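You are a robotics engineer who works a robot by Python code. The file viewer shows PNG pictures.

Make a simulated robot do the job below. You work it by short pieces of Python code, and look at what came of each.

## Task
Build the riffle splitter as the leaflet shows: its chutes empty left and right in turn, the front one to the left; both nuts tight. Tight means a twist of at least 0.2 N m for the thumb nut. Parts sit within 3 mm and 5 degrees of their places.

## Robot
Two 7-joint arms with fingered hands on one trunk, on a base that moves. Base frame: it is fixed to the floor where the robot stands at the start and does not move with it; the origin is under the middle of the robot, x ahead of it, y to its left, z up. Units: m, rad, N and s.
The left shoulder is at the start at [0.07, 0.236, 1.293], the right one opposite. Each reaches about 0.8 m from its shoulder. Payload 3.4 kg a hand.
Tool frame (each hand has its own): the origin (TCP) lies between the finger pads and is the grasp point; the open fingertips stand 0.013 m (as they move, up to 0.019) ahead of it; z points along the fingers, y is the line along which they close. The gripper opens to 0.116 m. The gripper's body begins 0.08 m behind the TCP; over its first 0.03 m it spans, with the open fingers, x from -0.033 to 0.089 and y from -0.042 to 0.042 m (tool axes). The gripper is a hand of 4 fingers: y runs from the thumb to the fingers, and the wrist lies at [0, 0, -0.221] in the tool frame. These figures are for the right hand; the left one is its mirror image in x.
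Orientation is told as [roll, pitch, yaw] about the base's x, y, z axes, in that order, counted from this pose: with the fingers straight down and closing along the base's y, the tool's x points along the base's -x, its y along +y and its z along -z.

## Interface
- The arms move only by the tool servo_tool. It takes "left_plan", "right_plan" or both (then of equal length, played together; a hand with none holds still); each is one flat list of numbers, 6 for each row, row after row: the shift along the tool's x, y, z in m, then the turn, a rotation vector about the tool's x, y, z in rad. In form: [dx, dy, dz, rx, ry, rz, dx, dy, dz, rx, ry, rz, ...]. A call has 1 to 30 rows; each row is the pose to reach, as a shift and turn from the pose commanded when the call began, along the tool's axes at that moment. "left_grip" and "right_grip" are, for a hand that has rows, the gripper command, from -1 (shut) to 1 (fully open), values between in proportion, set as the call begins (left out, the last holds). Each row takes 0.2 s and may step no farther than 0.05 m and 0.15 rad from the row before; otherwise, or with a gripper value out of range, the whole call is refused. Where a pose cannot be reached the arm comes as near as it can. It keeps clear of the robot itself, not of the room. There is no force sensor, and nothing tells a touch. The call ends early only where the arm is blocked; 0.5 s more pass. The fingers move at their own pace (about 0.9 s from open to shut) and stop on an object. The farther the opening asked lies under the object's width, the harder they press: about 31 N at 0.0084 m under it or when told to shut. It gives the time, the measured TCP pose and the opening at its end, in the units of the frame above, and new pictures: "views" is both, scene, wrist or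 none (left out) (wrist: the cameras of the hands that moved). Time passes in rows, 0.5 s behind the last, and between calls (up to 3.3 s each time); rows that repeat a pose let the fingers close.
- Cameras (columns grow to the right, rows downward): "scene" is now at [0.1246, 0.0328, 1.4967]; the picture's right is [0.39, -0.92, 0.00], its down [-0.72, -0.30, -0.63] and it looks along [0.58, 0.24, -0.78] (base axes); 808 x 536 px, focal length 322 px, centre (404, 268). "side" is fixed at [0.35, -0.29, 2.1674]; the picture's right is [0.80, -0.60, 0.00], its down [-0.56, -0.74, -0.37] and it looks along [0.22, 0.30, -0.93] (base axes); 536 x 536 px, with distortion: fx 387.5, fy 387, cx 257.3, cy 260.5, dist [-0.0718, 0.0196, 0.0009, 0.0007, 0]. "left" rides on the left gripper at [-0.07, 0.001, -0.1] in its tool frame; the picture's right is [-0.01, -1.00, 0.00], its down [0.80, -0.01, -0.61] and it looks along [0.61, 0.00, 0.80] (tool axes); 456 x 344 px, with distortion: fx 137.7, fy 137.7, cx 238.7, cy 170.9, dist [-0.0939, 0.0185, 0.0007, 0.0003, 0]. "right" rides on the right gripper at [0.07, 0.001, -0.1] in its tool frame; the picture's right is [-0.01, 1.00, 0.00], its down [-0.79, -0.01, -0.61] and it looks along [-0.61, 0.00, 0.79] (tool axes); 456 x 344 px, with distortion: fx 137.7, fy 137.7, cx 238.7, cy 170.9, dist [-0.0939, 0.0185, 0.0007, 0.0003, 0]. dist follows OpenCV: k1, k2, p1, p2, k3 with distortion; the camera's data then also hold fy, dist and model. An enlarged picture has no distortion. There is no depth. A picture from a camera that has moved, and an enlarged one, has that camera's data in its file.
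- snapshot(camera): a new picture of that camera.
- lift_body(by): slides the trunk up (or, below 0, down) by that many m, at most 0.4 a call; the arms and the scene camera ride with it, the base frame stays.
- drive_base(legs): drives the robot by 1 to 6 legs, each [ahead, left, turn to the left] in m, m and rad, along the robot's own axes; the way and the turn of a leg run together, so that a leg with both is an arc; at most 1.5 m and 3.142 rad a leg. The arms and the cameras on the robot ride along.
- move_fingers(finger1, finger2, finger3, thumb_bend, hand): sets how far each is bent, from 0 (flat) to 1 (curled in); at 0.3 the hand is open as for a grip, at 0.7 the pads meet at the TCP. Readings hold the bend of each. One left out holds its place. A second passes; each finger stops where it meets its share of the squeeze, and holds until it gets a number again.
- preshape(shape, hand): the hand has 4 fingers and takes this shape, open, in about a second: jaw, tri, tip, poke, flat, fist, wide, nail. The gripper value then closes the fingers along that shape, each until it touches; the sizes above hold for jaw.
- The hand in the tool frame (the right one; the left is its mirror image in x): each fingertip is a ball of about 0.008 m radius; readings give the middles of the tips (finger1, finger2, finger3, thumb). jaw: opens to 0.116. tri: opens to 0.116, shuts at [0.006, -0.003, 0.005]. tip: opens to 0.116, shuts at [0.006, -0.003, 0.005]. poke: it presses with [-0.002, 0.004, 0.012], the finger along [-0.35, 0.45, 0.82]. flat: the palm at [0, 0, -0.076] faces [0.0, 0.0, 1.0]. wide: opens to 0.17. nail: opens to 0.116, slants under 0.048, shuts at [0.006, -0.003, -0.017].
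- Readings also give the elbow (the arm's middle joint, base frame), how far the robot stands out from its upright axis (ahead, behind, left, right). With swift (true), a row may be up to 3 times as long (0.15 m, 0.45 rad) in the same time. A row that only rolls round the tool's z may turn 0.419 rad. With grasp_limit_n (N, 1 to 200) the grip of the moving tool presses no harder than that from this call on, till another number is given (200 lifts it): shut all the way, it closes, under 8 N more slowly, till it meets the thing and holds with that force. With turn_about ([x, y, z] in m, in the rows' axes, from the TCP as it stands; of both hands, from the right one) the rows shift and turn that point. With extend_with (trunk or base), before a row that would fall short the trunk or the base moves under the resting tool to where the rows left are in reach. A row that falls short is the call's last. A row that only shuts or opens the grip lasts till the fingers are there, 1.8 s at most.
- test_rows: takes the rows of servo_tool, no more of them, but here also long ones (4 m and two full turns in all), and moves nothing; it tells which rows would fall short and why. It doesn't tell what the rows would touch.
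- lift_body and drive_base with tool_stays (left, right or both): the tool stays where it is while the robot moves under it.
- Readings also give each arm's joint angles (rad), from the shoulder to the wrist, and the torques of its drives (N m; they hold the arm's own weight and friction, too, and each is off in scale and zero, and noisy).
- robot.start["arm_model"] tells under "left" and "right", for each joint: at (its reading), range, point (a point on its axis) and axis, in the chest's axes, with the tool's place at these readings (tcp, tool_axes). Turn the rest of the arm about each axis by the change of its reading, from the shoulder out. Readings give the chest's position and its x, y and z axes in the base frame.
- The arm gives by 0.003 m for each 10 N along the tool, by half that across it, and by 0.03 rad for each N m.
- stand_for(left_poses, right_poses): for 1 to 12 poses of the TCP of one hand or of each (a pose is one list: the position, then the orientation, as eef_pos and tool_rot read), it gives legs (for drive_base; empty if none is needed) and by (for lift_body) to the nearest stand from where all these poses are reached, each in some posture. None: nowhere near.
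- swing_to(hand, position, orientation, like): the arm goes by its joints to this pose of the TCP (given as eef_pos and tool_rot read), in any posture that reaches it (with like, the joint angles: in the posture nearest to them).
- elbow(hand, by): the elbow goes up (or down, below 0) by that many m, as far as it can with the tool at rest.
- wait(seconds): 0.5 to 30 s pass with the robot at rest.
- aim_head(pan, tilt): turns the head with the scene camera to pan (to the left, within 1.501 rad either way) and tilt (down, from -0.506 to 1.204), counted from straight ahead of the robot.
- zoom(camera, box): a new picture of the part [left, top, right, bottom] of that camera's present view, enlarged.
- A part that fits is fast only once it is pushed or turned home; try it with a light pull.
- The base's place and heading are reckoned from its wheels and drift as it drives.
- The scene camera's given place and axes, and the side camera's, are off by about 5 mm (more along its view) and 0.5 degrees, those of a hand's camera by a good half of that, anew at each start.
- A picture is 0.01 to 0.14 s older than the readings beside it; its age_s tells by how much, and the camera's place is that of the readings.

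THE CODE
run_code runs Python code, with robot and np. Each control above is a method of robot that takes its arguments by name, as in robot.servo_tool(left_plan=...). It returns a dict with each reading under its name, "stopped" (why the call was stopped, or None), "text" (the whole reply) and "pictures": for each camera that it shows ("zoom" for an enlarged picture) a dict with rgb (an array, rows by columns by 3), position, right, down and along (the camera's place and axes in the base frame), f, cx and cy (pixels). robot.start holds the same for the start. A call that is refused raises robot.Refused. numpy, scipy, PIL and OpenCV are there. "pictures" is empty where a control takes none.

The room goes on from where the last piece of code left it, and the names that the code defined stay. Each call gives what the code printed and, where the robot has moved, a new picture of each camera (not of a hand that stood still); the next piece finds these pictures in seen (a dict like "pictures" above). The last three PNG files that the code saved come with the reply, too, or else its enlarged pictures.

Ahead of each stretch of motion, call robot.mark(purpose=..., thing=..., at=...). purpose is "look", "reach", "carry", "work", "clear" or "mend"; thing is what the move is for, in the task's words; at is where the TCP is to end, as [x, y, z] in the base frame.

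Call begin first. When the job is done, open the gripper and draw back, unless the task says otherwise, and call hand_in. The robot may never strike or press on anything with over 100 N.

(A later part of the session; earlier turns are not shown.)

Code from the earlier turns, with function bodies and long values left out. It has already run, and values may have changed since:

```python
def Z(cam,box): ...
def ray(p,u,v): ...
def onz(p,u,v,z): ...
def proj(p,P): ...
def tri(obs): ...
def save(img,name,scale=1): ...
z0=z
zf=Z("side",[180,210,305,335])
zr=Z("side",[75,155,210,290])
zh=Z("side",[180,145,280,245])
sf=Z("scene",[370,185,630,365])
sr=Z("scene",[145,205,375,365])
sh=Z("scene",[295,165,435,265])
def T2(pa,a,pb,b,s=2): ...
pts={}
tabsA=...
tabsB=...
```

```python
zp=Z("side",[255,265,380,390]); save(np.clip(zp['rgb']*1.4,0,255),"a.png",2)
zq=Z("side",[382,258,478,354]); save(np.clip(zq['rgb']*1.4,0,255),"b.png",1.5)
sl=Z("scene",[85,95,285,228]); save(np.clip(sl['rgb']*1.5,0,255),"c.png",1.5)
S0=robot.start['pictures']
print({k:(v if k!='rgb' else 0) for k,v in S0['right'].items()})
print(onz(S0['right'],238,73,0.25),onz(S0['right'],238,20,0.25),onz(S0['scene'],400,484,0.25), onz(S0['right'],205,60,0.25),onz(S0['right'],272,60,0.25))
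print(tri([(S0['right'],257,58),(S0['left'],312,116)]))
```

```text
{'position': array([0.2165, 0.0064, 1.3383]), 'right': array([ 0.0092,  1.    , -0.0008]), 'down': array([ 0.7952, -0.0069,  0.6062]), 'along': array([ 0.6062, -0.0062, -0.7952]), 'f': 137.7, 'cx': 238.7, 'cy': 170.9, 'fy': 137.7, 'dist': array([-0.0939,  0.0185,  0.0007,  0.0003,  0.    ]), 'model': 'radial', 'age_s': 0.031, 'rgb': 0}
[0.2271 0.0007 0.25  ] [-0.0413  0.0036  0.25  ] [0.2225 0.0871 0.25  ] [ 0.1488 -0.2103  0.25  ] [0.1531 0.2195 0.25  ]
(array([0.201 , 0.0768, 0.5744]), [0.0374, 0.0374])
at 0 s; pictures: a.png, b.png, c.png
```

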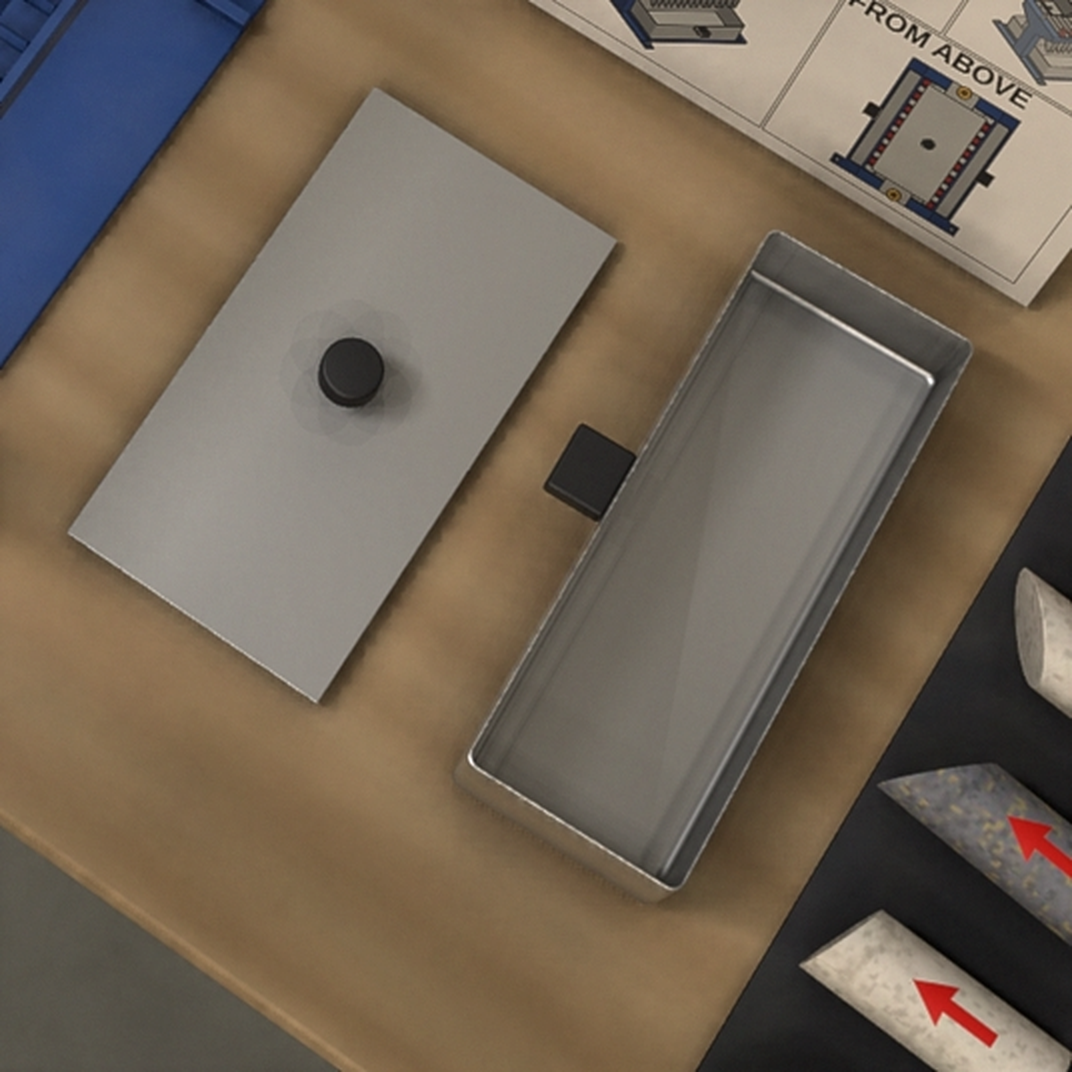

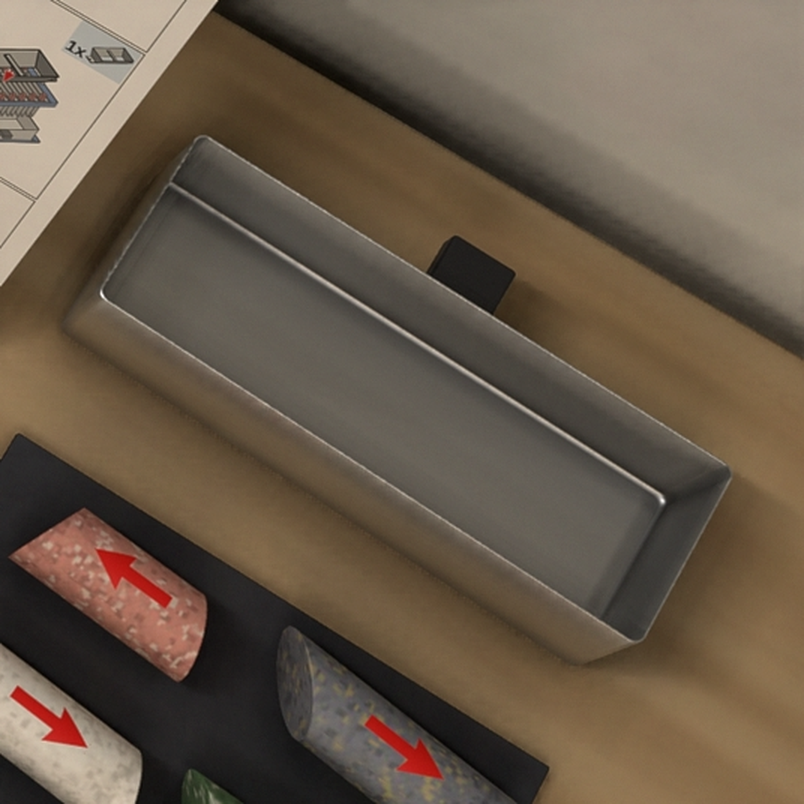

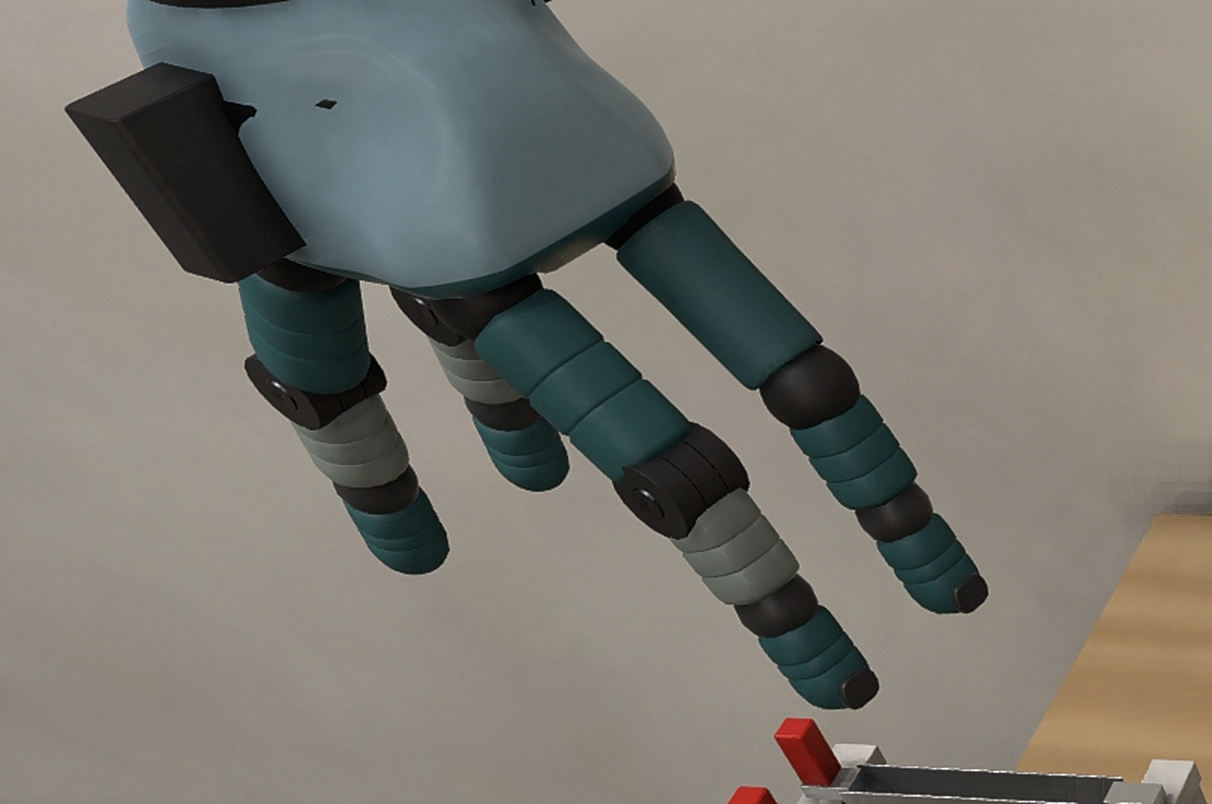

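```python
a=Z("side",[0,230,290,520]); save(np.clip(a['rgb']*1.6,0,255),"a.png",1.5)
b=Z("right",[120,0,380,196]); save(np.clip(b['rgb']*1.6,0,255),"b.png",2.2)
TH=0.317
def uv2xy(u,v,z=0,th=None):
    th=TH if th is None else th
    return np.array([u*np.cos(th)-v*np.sin(th),u*np.sin(th)+v*np.cos(th),z])
def xy2uv(P,th=None):
    th=TH if th is None else th
    P=np.array(P);return np.array([P[0]*np.cos(th)+P[1]*np.sin(th),-P[0]*np.sin(th)+P[1]*np.cos(th),P[2]])
for k,v in pts.items(): print(k,xy2uv(v))
L=[list(uv2xy(u,v,z))+[0,0,TH+y] for u,v,z,y in [(0.661,0.481,0.98,0),(0.425,0.297,0.98,0),(0.683,-0.012,1.05,0),(0.666,-0.135,1.05,np.pi),(0.457,-0.135,1.05,np.pi),(0.661,0.481,1.12,0)]]
print(robot.stand_for(left_poses=L)["text"])
print(robot.stand_for(left_poses=[list(uv2xy(0.945,0.05,0.87))+[0,0,TH]])["text"])
print(robot.stand_for(left_poses=[list(uv2xy(0.838,0.178,0.89))+[0,0,TH]])["text"])
f=lambda q,s:((q[0]+.5)/s-.5,(q[1]+.5)/s-.5)
print('pan1',[xy2uv(onz(zp,*f(q,2),0.905)) for q in [(772,228),(975,345),(677,893),(466,763)]], xy2uv(onz(zp,*f((588,468),2),0.895)))
print('lid',[xy2uv(onz(zp,*f(q,2),0.865)) for q in [(375,88),(617,241),(318,702),(68,532)]])
print('pan2',[xy2uv(onz(zq,*f(q,1.5),0.905)) for q in [(200,132),(734,468),(640,645),(98,295)]], xy2uv(onz(zq,*f((475,272),1.5),0.895)))
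print('nut1',xy2uv(onz(zh,*f((98,571),2),0.867)))
print('leaflet',[xy2uv(onz(z0,*q,0.86)) for q in [(357,502),(20,305)]])
```

```text
bstud [ 0.7102 -0.073   1.053 ]
BL [0.7201 0.0037 1.0277]
BR [ 0.7177 -0.1508  1.0305]
FL [0.4201 0.003  1.0307]
FR [ 0.4231 -0.15    1.0302]
bolt [0.4309 0.0459 0.8667]
baseFL [0.419  0.0543 0.8646]
A0 [0.6608 0.4815 0.9888]
A1 [0.6226 0.4822 0.9884]
A2 [0.5834 0.4819 0.9887]
A3 [0.5443 0.4818 0.9895]
A5 [0.4662 0.4816 0.9895]
A6 [0.4267 0.4809 0.9906]
B0 [0.6584 0.2995 0.9934]
B1 [0.6201 0.3    0.9932]
B2 [0.5812 0.2999 0.9935]
B3 [0.5422 0.2993 0.9947]
B4 [0.5026 0.2984 0.9962]
B5 [0.4642 0.2989 0.9957]
B6 [0.4244 0.2975 0.9987]
earB6 [0.4242 0.1711 0.9743]
earB0 [0.6573 0.172  0.97  ]
earA6 [0.4253 0.3511 0.9697]
tablecorner [0.3751 0.5005 0.8436]
rackBfoot [0.3967 0.1585 0.8608]
rackBtop [0.4017 0.1626 0.9597]
nut2 [0.9454 0.0496 0.8673]
holeR [0.8447 0.0383 0.859 ]
holeL [0.8322 0.32   0.8549]
hBL [0.8902 0.294  0.9086]
hBR [0.9001 0.0693 0.9126]
hFR [0.787  0.0631 0.9133]
hFL [0.7769 0.2882 0.9099]
legs: [[0.15, 0.075, 0.0], [0.0, 0.0, -0.262]]
by: 0.1
legs: [[0.3, 0.075, 0.0], [0.0, 0.0, -0.524]]
by: 0.0
legs: [[0.3, 0.0, 0.0]]
by: 0.0
pan1 [array([ 0.7332, -0.4094,  0.905 ]), array([ 0.7374, -0.4997,  0.905 ]), array([ 0.4885, -0.5107,  0.905 ]), array([ 0.4837, -0.421 ,  0.905 ])] [ 0.6099 -0.3999  0.895 ]
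lid [array([ 0.7061, -0.242 ,  0.865 ]), array([ 0.7071, -0.3604,  0.865 ]), array([ 0.4779, -0.362 ,  0.865 ]), array([ 0.4768, -0.2432,  0.865 ])]
pan2 [array([ 0.914 , -0.5504,  0.905 ]), array([ 0.9076, -0.7995,  0.905 ]), array([ 0.8169, -0.7978,  0.905 ]), array([ 0.823 , -0.5484,  0.905 ])] [ 0.9295 -0.6773  0.895 ]
nut1 [0.7279 0.2811 0.867 ]
leaflet [array([ 0.7831, -0.5145,  0.86  ]), array([ 0.7691, -0.1213,  0.86  ])]
at 0 s; pictures: scene, side, a.png, b.png
```

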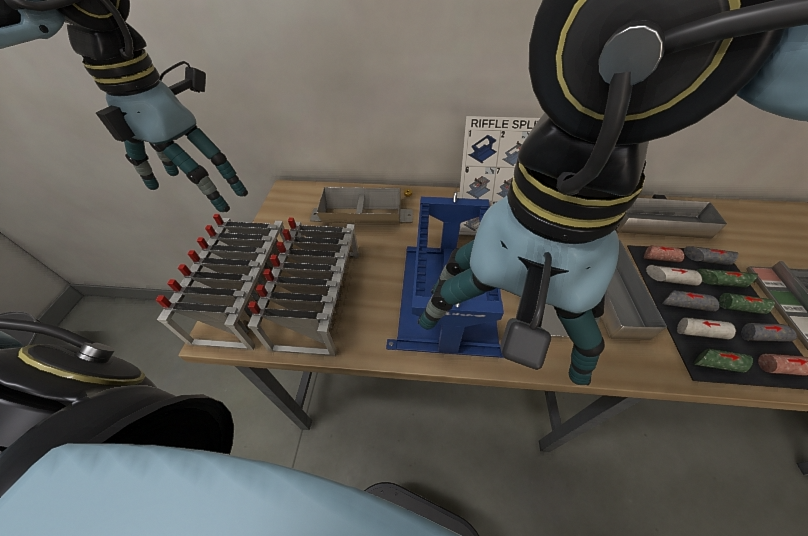

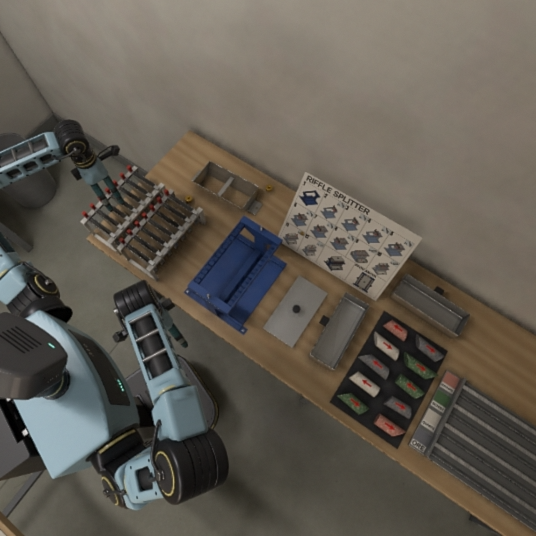

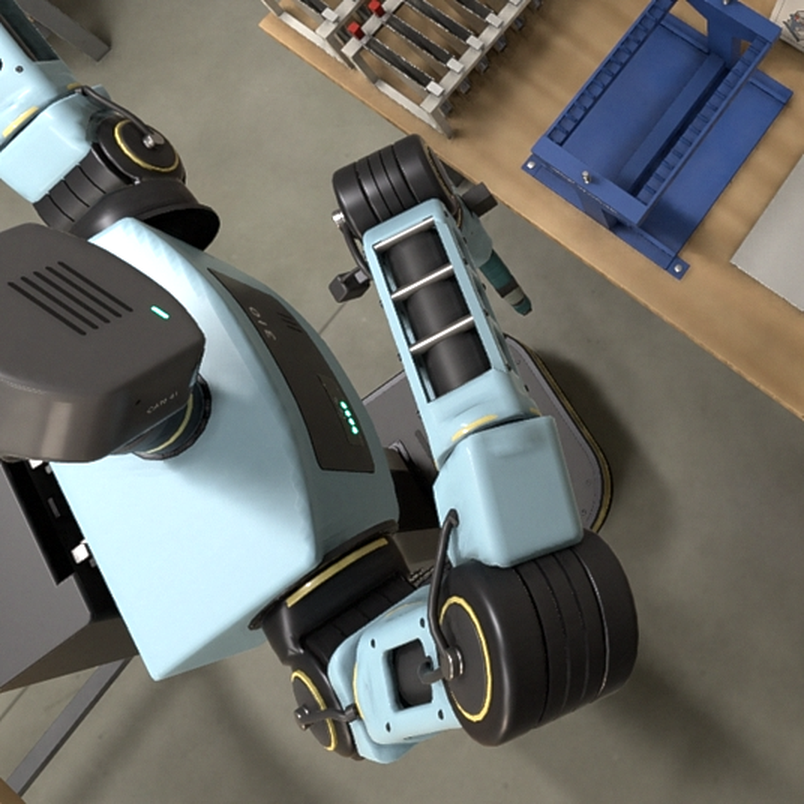

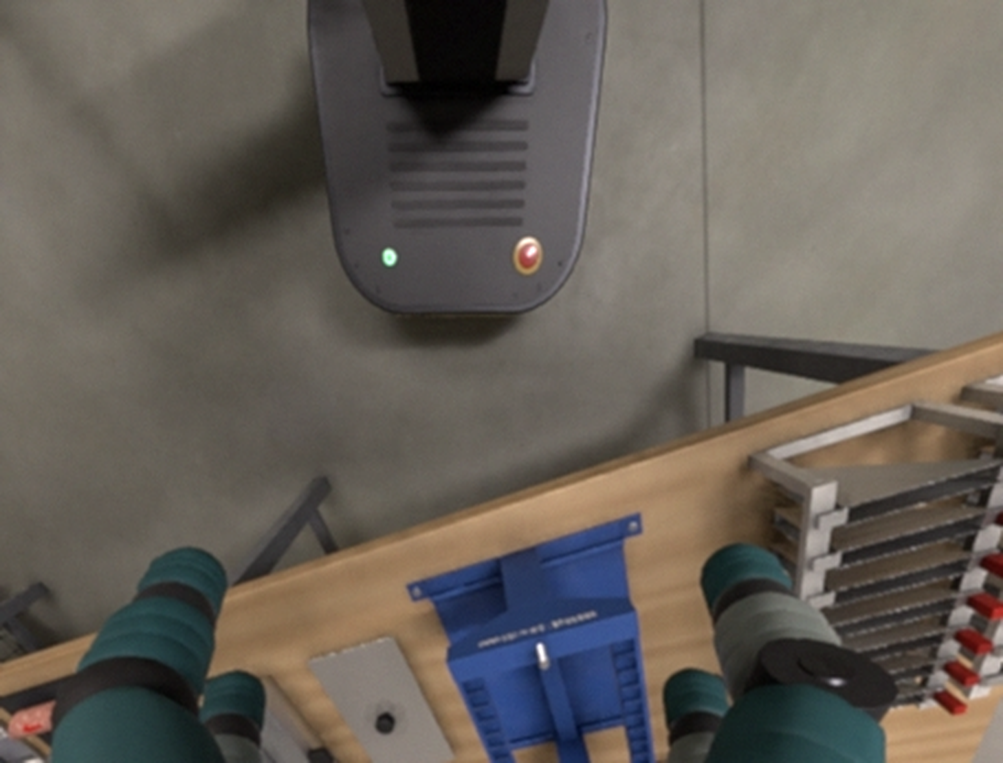

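```python
from scipy.spatial.transform import Rotation as Rot
from scipy.optimize import least_squares
AM=robot.start['arm_model']
R0=np.diag([-1.,1,-1])
def rpy2R(r): return Rot.from_euler('xyz',r).as_matrix()@R0
def R2rpy(R): return Rot.from_matrix(R@R0.T).as_euler('xyz')
def fk(hand,q,full=False):
    m=AM[hand];R=np.eye(3);t=np.zeros(3);P=[]
    for i in range(7):
        a=np.array(m['axis'][i]);a=a/np.linalg.norm(a);p=np.array(m['point'][i])
        P.append(R@p+t)
        Ri=Rot.from_rotvec(a*(q[i]-m['at'][i])).as_matrix()
        t=R@(p-Ri@p)+t;R=R@Ri
    tcp=R@np.array(m['tcp'])+t; Rt=R@np.array(m['tool_axes']).T
    return (tcp,Rt,P) if full else (tcp,Rt)
def ik(hand,p,R,q0,w=0.002):
    m=AM[hand];rg=np.array(m['range'])
    def res(q):
        t,Rt=fk(hand,q);return np.r_[(t-p),0.2*Rot.from_matrix(Rt@R.T).as_rotvec(),w*(q-q0)]
    s=least_squares(res,np.clip(q0,rg[:,0]+.021,rg[:,1]-.021),bounds=(rg[:,0]+.02,rg[:,1]-.02))
    return s.x,np.linalg.norm(s.fun[:6])
def tochest(P,R,bu,bv,bh,cz):
    B=uv2xy(bu,bv,cz);Rb=Rot.from_euler('z',TH+bh).as_matrix()
    return Rb.T@(P-B),Rb.T@R
print('legs',xy2uv(onz(b,697/2.2,345/2.2,0)),xy2uv(onz(b,322/2.2,480/2.2,0)))
print('base',onz(b,450/2.2,315/2.2,0.22),onz(b,307/2.2,10/2.2,0.22),onz(b,606/2.2,10/2.2,0.22),onz(b,450/2.2,85/2.2,0.25))
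q0=np.array(AM['left']['at'])
for bu,bv,cz in [(0.17,-0.05,1.33),(0.19,-0.07,1.35)]:
  print(bu,bv,cz)
  for ya in (np.pi/2,0,-np.pi/2,np.pi):
    out=[]
    for u,v,z in [(0.661,0.481,0.98),(0.425,0.481,0.98),(0.425,0.297,0.98),(0.425,0.297,1.12),(0.683,-0.012,1.05),(0.666,-0.135,1.15),(0.457,-0.135,1.05),(0.457,-0.012,1.15)]:
        p,R=tochest(uv2xy(u,v,z),rpy2R([0,0,TH+ya]),bu,bv,0,cz)
        qq=q0.copy(); qq[6]=(q0[6]+ya+np.pi)%(2*np.pi)-np.pi
        q,e=ik('left',p,R,qq); out.append("%.3f e%.1f j7 %.1f|"%(e,q[3],q[6]))
    print(round(ya,2),*out)
```

```text
legs [0.4516 0.4416 0.    ] [ 0.442 -0.544  0.   ]
base [ 0.2275 -0.0149  0.22  ] [-0.1284 -0.2139  0.22  ] [-0.1243  0.2192  0.22  ] [-0.0488 -0.008   0.25  ]
0.17 -0.05 1.33
1.57 0.000 e1.0 j7 -0.2| 0.000 e1.9 j7 -0.1| 0.000 e2.4 j7 0.8| 0.014 e2.5 j7 0.5| 0.086 e1.9 j7 1.1| 0.135 e1.9 j7 1.3| 0.126 e2.4 j7 1.7| 0.018 e2.3 j7 1.7|
0 0.000 e1.0 j7 -1.7| 0.000 e1.9 j7 -1.6| 0.000 e2.4 j7 -0.7| 0.014 e2.5 j7 -1.1| 0.086 e1.9 j7 -0.5| 0.135 e1.9 j7 -0.3| 0.126 e2.4 j7 0.1| 0.018 e2.3 j7 0.1|
-1.57 0.030 e1.2 j7 -3.0| 0.016 e2.0 j7 -3.0| 0.000 e2.4 j7 -2.3| 0.014 e2.5 j7 -2.7| 0.086 e1.9 j7 -2.0| 0.135 e1.9 j7 -1.9| 0.126 e2.4 j7 -1.4| 0.018 e2.3 j7 -1.5|
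3.14 0.000 e1.0 j7 1.4| 0.000 e1.9 j7 1.5| 0.000 e2.4 j7 2.4| 0.014 e2.5 j7 2.0| 0.086 e1.9 j7 2.7| 0.135 e1.9 j7 2.8| 0.130 e2.3 j7 3.0| 0.035 e2.3 j7 3.0|
0.19 -0.07 1.35
1.57 0.000 e1.0 j7 -0.2| 0.000 e1.9 j7 -0.2| 0.000 e2.4 j7 0.8| 0.018 e2.5 j7 0.3| 0.074 e1.9 j7 1.1| 0.119 e2.0 j7 1.3| 0.119 e2.4 j7 1.8| 0.008 e2.4 j7 1.7|
0 0.000 e1.0 j7 -1.8| 0.000 e1.9 j7 -1.7| 0.000 e2.4 j7 -0.8| 0.018 e2.5 j7 -1.2| 0.074 e1.9 j7 -0.5| 0.119 e2.0 j7 -0.3| 0.119 e2.4 j7 0.2| 0.008 e2.4 j7 0.2|
-1.57 0.035 e1.3 j7 -3.0| 0.022 e2.0 j7 -3.0| 0.000 e2.4 j7 -2.3| 0.018 e2.5 j7 -2.8| 0.074 e1.9 j7 -2.0| 0.119 e2.0 j7 -1.9| 0.119 e2.4 j7 -1.4| 0.008 e2.4 j7 -1.4|
3.14 0.000 e1.0 j7 1.4| 0.000 e1.9 j7 1.4| 0.000 e2.4 j7 2.4| 0.018 e2.5 j7 1.9| 0.074 e1.9 j7 2.7| 0.119 e2.0 j7 2.8| 0.124 e2.3 j7 3.0| 0.033 e2.4 j7 3.0|
at 0 s; pictures: none, as the robot has not moved
```

```python
import time
def rodr(a,t):
    K=np.array([[0,-a[2],a[1]],[a[2],0,-a[0]],[-a[1],a[0],0]]);return np.eye(3)+np.sin(t)*K+(1-np.cos(t))*K@K
AX={h:[np.array(a)/np.linalg.norm(a) for a in AM[h]['axis']] for h in AM}
PT={h:[np.array(a) for a in AM[h]['point']] for h in AM}
def fkJ(hand,q):
    m=AM[hand];R=np.eye(3);t=np.zeros(3);P=[];A=[]
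    for i in range(7):
        a=AX[hand][i];p=PT[hand][i];P.append(R@p+t);A.append(R@a)
        Ri=rodr(a,q[i]-m['at'][i]);t=R@(p-Ri@p)+t;R=R@Ri
    tcp=R@np.array(m['tcp'])+t; Rt=R@np.array(m['tool_axes']).T
    A=np.array(A);P=np.array(P)
    J=np.r_[np.cross(A,tcp-P).T,0.2*A.T]
    return tcp,Rt,J,P
def ik(hand,p,R,q0,n=60):
    rg=np.array(AM[hand]['range']);lo=rg[:,0]+.03;hi=rg[:,1]-.03
    q=np.clip(np.array(q0,float),lo,hi)
    for it in range(n):
        t,Rt,J,P=fkJ(hand,q);e=np.r_[p-t,0.2*Rot.from_matrix(R@Rt.T).as_rotvec()]
        if np.linalg.norm(e)<2e-4:break
        free=np.ones(7)
        for k in range(3):
            Jf=J*free;dq=Jf.T@np.linalg.solve(Jf@Jf.T+2e-4*np.eye(6),e)
            bad=((q>=hi-1e-6)&(dq>0))|((q<=lo+1e-6)&(dq<0))
            if not bad.any():break
            free[bad]=0
        dq*=min(1,0.4/(np.abs(dq).max()+1e-9));q=np.clip(q+dq,lo,hi)
    return q,np.linalg.norm(e)
rng=np.random.default_rng(0)
def iks(hand,p,R,N=25):
    rg=np.array(AM[hand]['range']);out=[]
    for k in range(N):
        q,e=ik(hand,p,R,rng.uniform(rg[:,0],rg[:,1]))
        if e<1e-3: out.append((min((q-rg[:,0]).min(),(rg[:,1]-q).min()),q,fkJ(hand,q)[3][3]))
    out.sort(key=lambda x:-x[0]);return out
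t0=time.time()
for bu,bv,cz in [(0.19,-0.10,1.42)]:
    for u,v,z in [(0.661,0.481,0.98),(0.425,0.297,1.12),(0.683,-0.012,1.05),(0.666,-0.135,1.15),(0.457,-0.135,1.05),(0.457,-0.135,1.15)]:
        p,R=tochest(uv2xy(u,v,z),rpy2R([0,0,TH]),bu,bv,0,cz)
        s=iks('left',p,R);print(u,v,z,len(s))
        for m,q,el in s[:4]:print('  ',round(m,2),q.round(2),el.round(2))
print(time.time()-t0)
```

```text
0.661 0.481 0.98 10
   0.42 [ 0.8   0.77 -0.44  0.46 -2.26  1.31 -2.1 ] [ 0.23  0.42 -0.12]
   0.42 [ 0.81  0.78 -0.5   0.45 -2.21  1.3  -2.09] [ 0.23  0.42 -0.12]
   0.28 [ 1.27  0.84 -2.29  0.46  2.4  -1.01  1.02] [ 0.25  0.42 -0.08]
   0.2 [ 1.28  0.83 -2.36  0.46 -0.67  1.   -2.14] [ 0.25  0.42 -0.07]
0.425 0.297 1.12 19
   0.05 [-0.86  0.73  0.79  2.47 -2.08  1.82 -1.37] [-0.06  0.43 -0.14]
   0.05 [-1.1   0.88  0.92  2.47  1.17 -1.63  1.87] [-0.06  0.46 -0.09]
   0.05 [-0.15  2.5  -0.74  2.47 -1.28  0.35 -1.2 ] [0.12 0.41 0.2 ]
   0.05 [ 1.62  2.12 -1.94  2.47 -1.85  1.39 -1.19] [-0.05  0.48 -0.01]
0.683 -0.012 1.05 14
   0.53 [ 1.11  0.43 -1.41  1.43 -1.97  1.48 -0.59] [ 0.3   0.32 -0.11]
   0.51 [ 1.1   0.43 -1.38  1.43 -1.99  1.49 -0.6 ] [ 0.3   0.32 -0.11]
   0.3 [ 0.81  0.32 -0.97  1.43 -2.32  1.71 -0.74] [ 0.27  0.3  -0.17]
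   0.29 [ 1.72  0.27 -2.27  1.43  1.85 -0.95  2.59] [0.34 0.29 0.02]
0.666 -0.135 1.15 5
   0.49 [ 1.64  0.09 -1.82  1.32 -1.44  1.35 -0.37] [0.34 0.23 0.01]
   0.49 [ 1.67  0.09 -1.86  1.32 -1.4   1.33 -0.37] [0.34 0.23 0.02]
   0.46 [ 1.42  0.12 -1.54  1.32 -1.72  1.55 -0.37] [ 0.34  0.24 -0.04]
   0.44 [ 1.41  0.12 -1.52  1.32 -1.73  1.56 -0.37] [ 0.34  0.24 -0.04]
0.457 -0.135 1.05 10
   0.16 [ 0.66  0.2  -1.37  1.98 -2.42  1.85 -0.02] [ 0.24  0.26 -0.21]
   0.11 [ 2.05 -0.3  -2.35  1.97 -1.34  0.58  0.37] [0.3  0.13 0.1 ]
   0.04 [ 0.47  0.15 -1.22  1.97  0.53 -1.96  2.96] [ 0.2   0.25 -0.24]
   0.03 [-0.27 -0.36 -0.76  1.97  2.66  1.98 -1.05] [ 0.02  0.12 -0.24]
0.457 -0.135 1.15 6
   0.39 [ 1.36  0.21 -1.59  2.1  -1.78  1.62  0.32] [ 0.34  0.26 -0.06]
   0.26 [ 1.21  0.2  -1.49  2.1  -1.88  1.75  0.28] [ 0.33  0.26 -0.09]
   0.26 [ 2.34 -0.14 -2.18  2.1  -0.99  0.69  0.13] [0.27 0.17 0.18]
   0.05 [ 0.96  0.16 -1.33  2.1   1.08 -1.96 -2.95] [ 0.3   0.25 -0.15]
4.449485540390015
at 0 s; pictures: none, as the robot has not moved
```

```python
LAST={}
def upd(r):
    global LAST
    LAST=r
    if r.get('stopped'): print("STOPPED:",r['stopped'])
    return r
def meas(h,r=None):
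    r=r or LAST
    return np.array(r[h+'_eef_pos'],float),rpy2R(r[h+'_tool_rot'])
def arcleg(dx,dy,w):
    if abs(w)<1e-6: return [float(dx),float(dy),0.]
    M=np.array([[np.sin(w)/w,-(1-np.cos(w))/w],[(1-np.cos(w))/w,np.sin(w)/w]])
    a,l=np.linalg.solve(M,[dx,dy]);return [float(a),float(l),float(w)]
tg=uv2xy(0.17,-0.09)
robot.mark(purpose="reach",thing="chutes in the racks",at=[float(x) for x in uv2xy(0.53,0.372,1.305)])
r=upd(robot.lift_body(by=0.09))
r=upd(robot.drive_base(legs=[arcleg(tg[0],tg[1],TH)]))
print(r['text'])
```

```text
time: 4.1
left_eef_pos: [0.3915, 0.5198, 1.3038]
left_tool_rot: [-0.002, 0.004, 0.31]
left_opening: 0.1162
left_shape: jaw
left_bend: [0.3, 0.3, 0.3, 0.3]
left_fingertips: [[-0.0188, 0.0658, 0.0042], [0.0189, 0.0657, 0.0045], [0.0192, -0.0662, 0.005], [-0.0194, -0.0664, 0.0044]]
left_joint angles: [0.353, 2.063, -0.23, 1.859, -1.084, 1.587, -1.424]
left_joint torques: [4.96, 9.41, 5.11, -3.0, 0.11, -0.01, 0.07]
left_elbow: [0.092, 0.4418, 1.5092]
right_eef_pos: [0.4617, 0.0611, 1.3291]
right_tool_rot: [-0.003, 0.005, 0.31]
right_opening: 0.1159
right_shape: jaw
right_bend: [0.3, 0.3, 0.3, 0.3]
right_fingertips: [[0.0189, 0.0666, 0.0047], [-0.0192, 0.0667, 0.0056], [-0.019, -0.0656, 0.0057], [0.0186, -0.0662, 0.0046]]
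right_joint angles: [2.574, 0.297, -1.859, 1.993, -0.648, 1.316, 2.991]
right_joint torques: [8.09, 2.23, 3.98, -4.46, 0.08, 0.03, -0.05]
right_elbow: [0.4865, -0.24, 1.6065]
trunk travel left (down, up): [-0.89, 0.05]
robot x, y, heading: [0.1869, -0.0325, 0.311]
stands out: [0.457, 0.263, 0.548, 0.349]
chest position: [0.1941, -0.028, 1.3826]
chest axes: [[0.9522, 0.3056, -0.0035], [-0.3056, 0.9522, -0.0009], [0.0031, 0.002, 1.0]]
head pan, tilt: [0.4, 0.888]
at 4 s; pictures: scene, right, left, side
```

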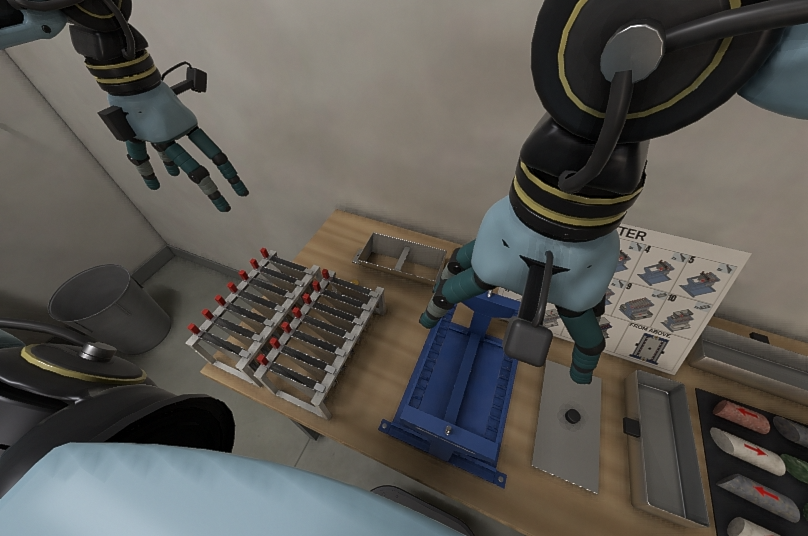

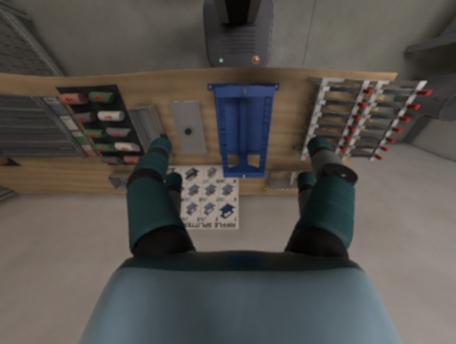

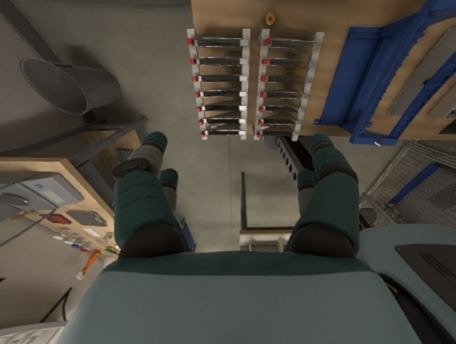

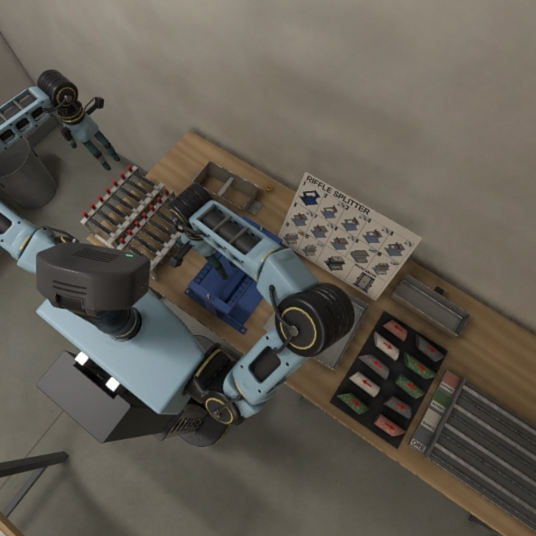

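```python
V1={}
V1['rf']=Z("right",[175,75,315,185]); save(np.clip(V1['rf']['rgb']*1.6,0,255),"a.png",3)
V1['lr']=Z("left",[165,5,345,145]); save(np.clip(V1['lr']['rgb']*1.6,0,255),"b.png",3)
V1['sf']=Z("scene",[300,290,600,495]); save(np.clip(V1['sf']['rgb']*1.6,0,255),"c.png",1.7)
for k,v in V1.items(): print(k,v['rgb'].shape,{a:b for a,b in v.items() if a!='rgb'})
```

```text
rf (347, 456, 3) {'position': array([0.3956, 0.0419, 1.4277]), 'right': array([-0.2964,  0.9551,  0.0001]), 'down': array([0.7618, 0.2364, 0.6033]), 'along': array([ 0.5761,  0.1789, -0.7976]), 'f': 404.9, 'cx': 207.4, 'cy': 304.0, 'age_s': 0.052}
lr (347, 456, 3) {'position': array([0.4599, 0.5434, 1.4044]), 'right': array([ 0.3132, -0.9497,  0.0004]), 'down': array([-0.7518, -0.2477,  0.6111]), 'along': array([-0.5802, -0.1918, -0.7915]), 'f': 293.3, 'cx': 188.6, 'cy': 402.3, 'age_s': 0.028}
sf (536, 808, 3) {'position': array([0.3008, 0.0393, 1.5866]), 'right': array([ 0.652 , -0.7582, -0.0005]), 'down': array([-0.5904, -0.5074, -0.6277]), 'along': array([ 0.4756,  0.4096, -0.7785]), 'f': 841.5, 'cx': 283.7, 'cy': -57.5, 'age_s': 0.04}
at 4 s; pictures: a.png, b.png, c.png
```

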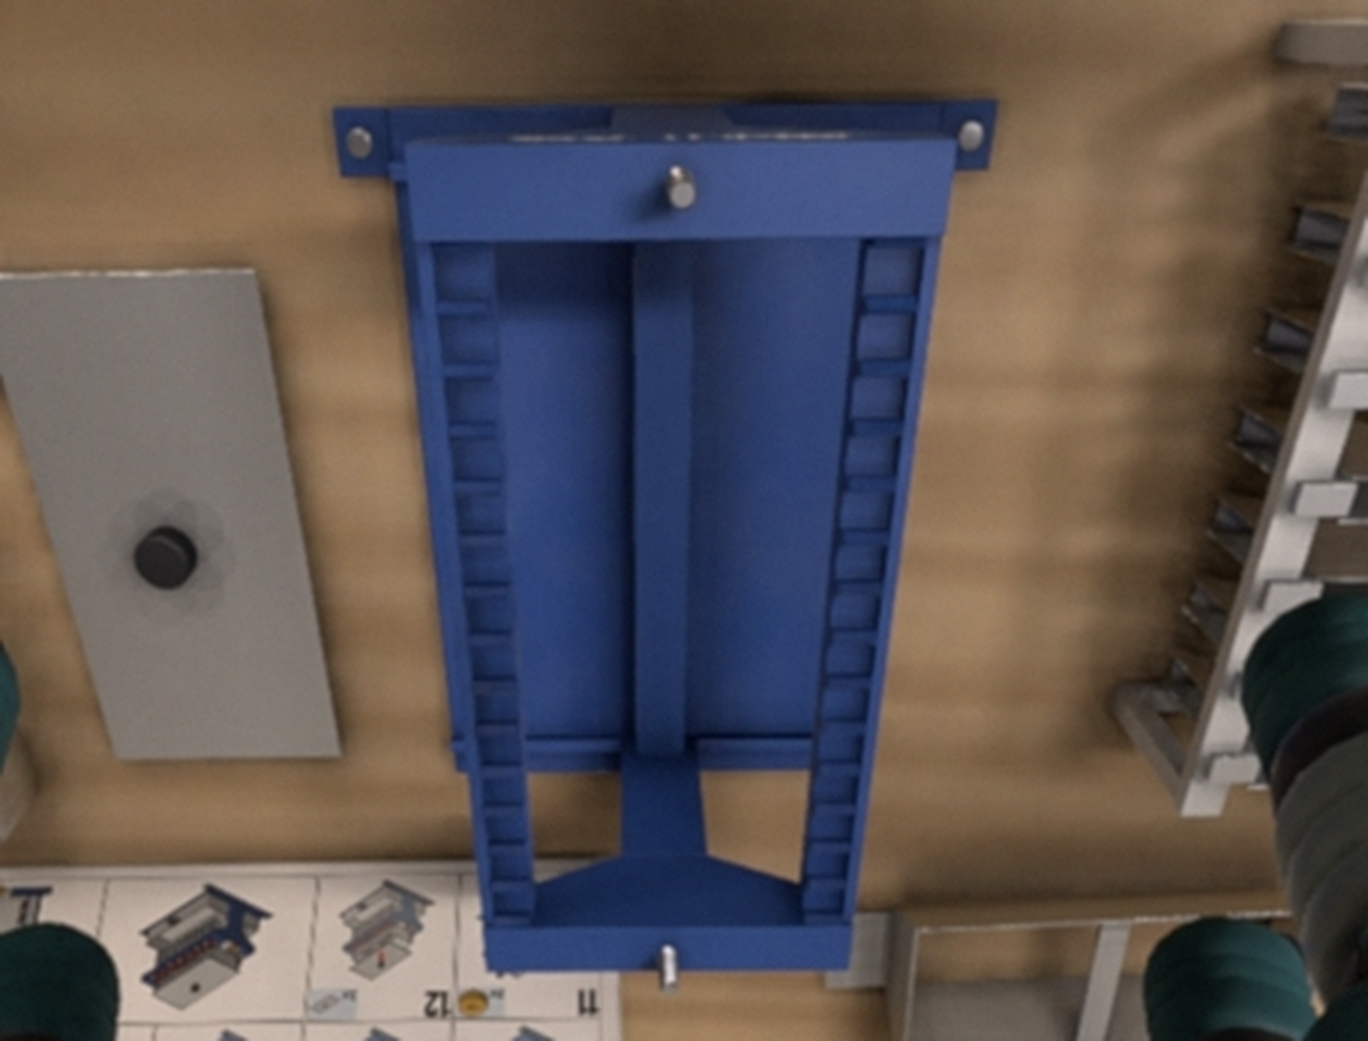

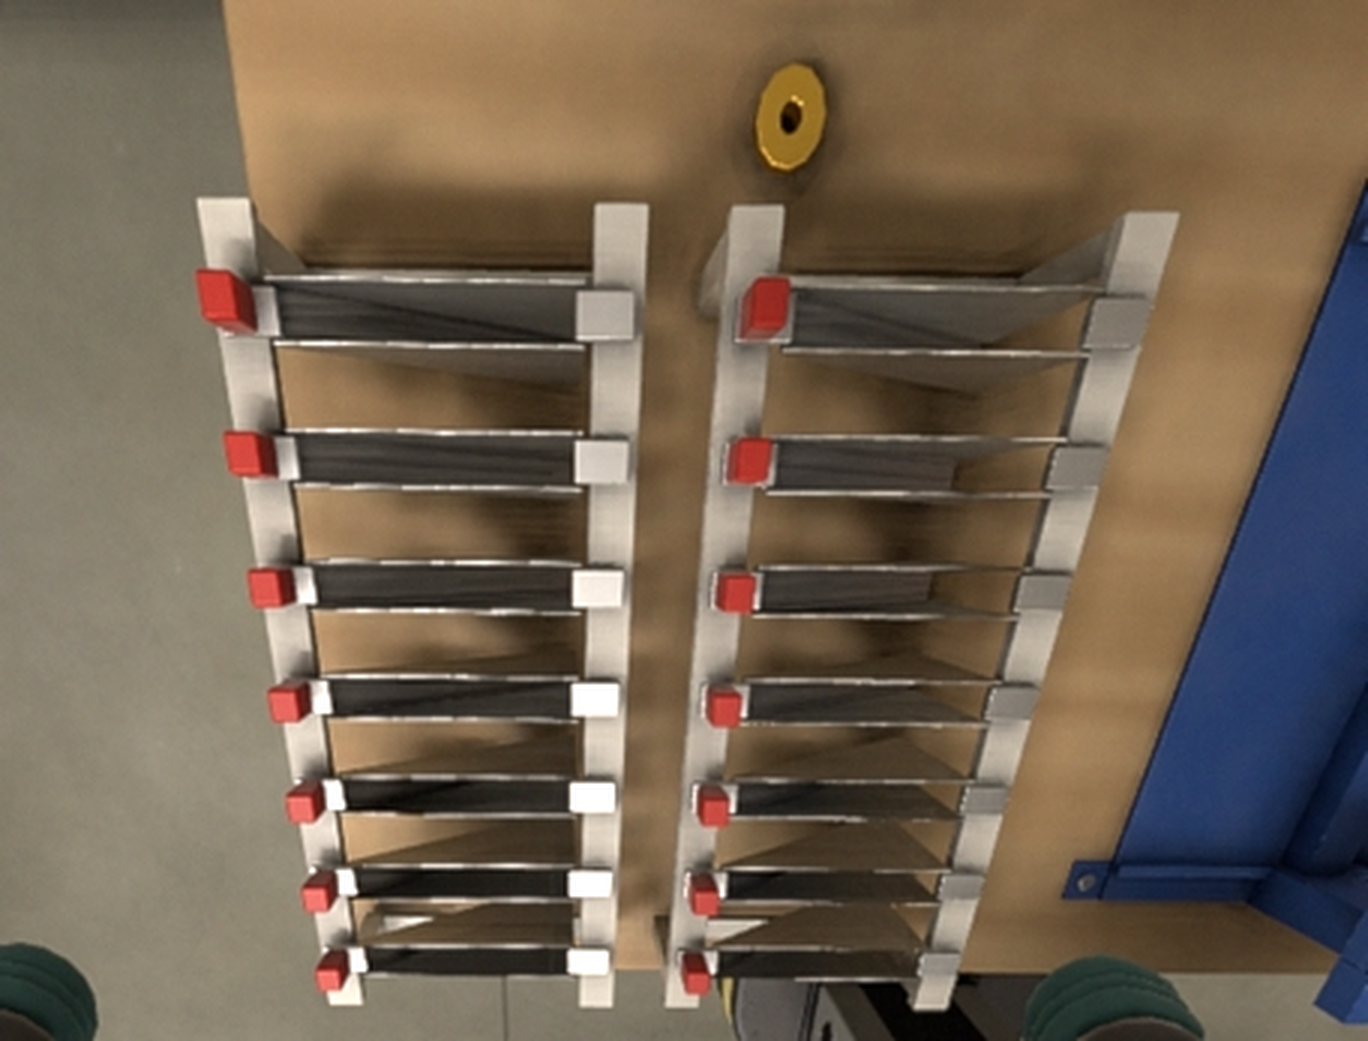

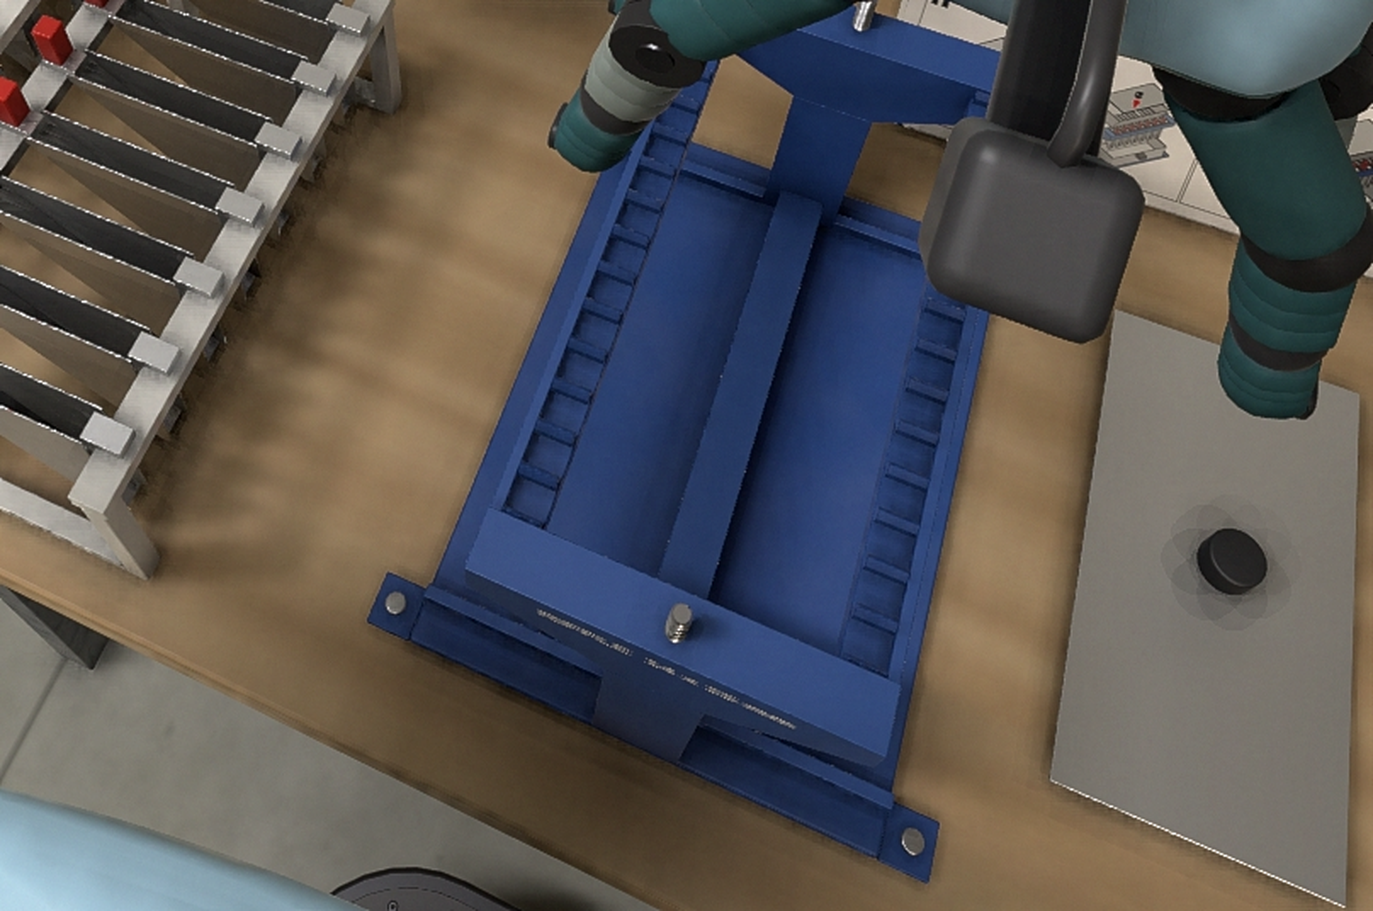

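```python
V1['rf1']=Z("right",[207,80,283,137]); V1['rf2']=Z("right",[207,127,283,184])
V1['sr']=Z("scene",[180,240,400,425]); V1['sl']=Z("scene",[110,130,270,230]); V1['sR']=Z("scene",[400,250,620,396])
V1['lr1']=Z("left",[180,22,260,82]);V1['lr2']=Z("left",[250,22,330,82]);V1['lr3']=Z("left",[190,80,310,145])
V1['lf']=Z("left",[310,10,456,160])
ST1=dict(LAST)
CMD={h:meas(h) for h in ('left','right')}
def Ryaw(a): return rpy2R([0,0,TH+a])
def U(u,v,z): return uv2xy(u,v,z)
def plan(start,wps,vmax=0.045,wmax=0.14,blend=0.03,vend=0.008,acc=0.018,v0=0.02):
    """wps: list of (pos,R[,vmax of that leg]); returns poses, one per row, corners rounded"""
    P=[np.array(start[0])]+[np.array(w[0],float) for w in wps];Rs=[start[1]]+[w[1] for w in wps]
    vm=[w[2] if len(w)>2 else vmax for w in wps]
    pts_=[P[0]];qs=[Rot.from_matrix(Rs[0]).as_quat()];vv=[vm[0]]
    ds=0.001
    for i in range(len(wps)):
        rv=Rot.from_matrix(Rs[i].T@Rs[i+1]).as_rotvec()
        L=max(np.linalg.norm(P[i+1]-P[i]),np.linalg.norm(rv)*vmax/wmax);n=max(1,int(np.ceil(L/ds)))
        t=np.arange(1,n+1)/n
        Q=(Rot.from_matrix(Rs[i])*Rot.from_rotvec(t[:,None]*rv)).as_quat()
        for k in range(n):
            q=Q[k]*(1 if Q[k]@qs[-1]>0 else -1)
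            pts_.append(P[i]+t[k]*(P[i+1]-P[i]));qs.append(q);vv.append(vm[i])
    X=np.c_[np.array(pts_),np.array(qs)];N=len(X);vv=np.array(vv)
    hb=int(blend/ds/2)
    if hb>0 and len(wps)>1:
        C=np.r_[np.zeros((1,7)),np.cumsum(X,0)];idx=np.arange(N);h=np.minimum(hb,np.minimum(idx,N-1-idx))
        X=(C[idx+h+1]-C[idx-h])/(2*h+1)[:,None]
    v=vv.copy();v[0]=min(v[0],v0);v[-1]=min(v[-1],vend)
    for k in range(1,N): v[k]=min(v[k],np.sqrt(v[k-1]**2+2*acc*ds))
    for k in range(N-2,-1,-1): v[k]=min(v[k],np.sqrt(v[k+1]**2+2*acc*ds))
    T=np.r_[0,np.cumsum(ds/((v[1:]+v[:-1])/2))];n=max(1,int(np.ceil(T[-1]-1e-6)))
    s=np.interp(np.arange(1,n+1)*T[-1]/n,T,np.arange(N))
    Y=np.stack([np.interp(s,np.arange(N),X[:,j]) for j in range(7)],1)
    return [(y[:3],Rot.from_quat(y[3:]).as_matrix()) for y in Y]
def rows(start,poses):
    p0,Ra=start;out=[]
    for p,R in poses: out+=list(Ra.T@(p-p0))+list(Rot.from_matrix(Ra.T@R).as_rotvec())
    return [float(x) for x in out]
def show(h,r=None):
    r=r or LAST;p,R=meas(h,r)
    print(h,'t',r['time'],'uvz',xy2uv(p),'rot',np.array(r[h+'_tool_rot'])-[0,0,TH],'err mm',(xy2uv(p-CMD[h][0])*1000).round(1),'rerr',Rot.from_matrix(R@CMD[h][1].T).as_rotvec().round(3),'open',r[h+'_opening'],'q',np.round(r[h+'_joint angles'],2),'chestz',r['chest position'][2])
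def run(h,poses,grip=None,quiet=False,**kw):
    k=0;n=len(poses);m=int(np.ceil(n/np.ceil(n/30)))
    while k<n:
        ch=poses[k:k+m];a={h+'_plan':rows(CMD[h],ch)}
        if grip is not None and k==0: a[h+'_grip']=float(grip)
        r=upd(robot.servo_tool(**a,**kw));CMD[h]=ch[-1];k+=m
        if r.get('stopped') or 'short' in r['text']:
            print(r['text']);CMD[h]=meas(h);raise RuntimeError('move ended early')
    if not quiet: show(h)
    return r
def go(h,wps,grip=None,pk={},**kw): return run(h,plan(CMD[h],wps,**pk),grip,**kw)
def test(h,poses,start=None):
    print(robot.test_rows(**{h+'_plan':rows(start or CMD[h],poses[:30])})['text'])
def mark(p,t,at): robot.mark(purpose=p,thing=t,at=[round(float(x),4) for x in at])
pl=plan(CMD['right'],[(U(0.48,-0.50,1.25),Ryaw(np.pi/2))]);print(len(pl));test('right',pl)
```

```text
13
every row is in reach
right fingertips at the last pose, as now bent (base frame): [[0.552, -0.364, 1.245], [0.54, -0.328, 1.245], [0.666, -0.287, 1.245], [0.678, -0.323, 1.245]]
at 4 s; pictures: scene, side, 036_zoom.png, 037_zoom.png, 038_zoom.png
```

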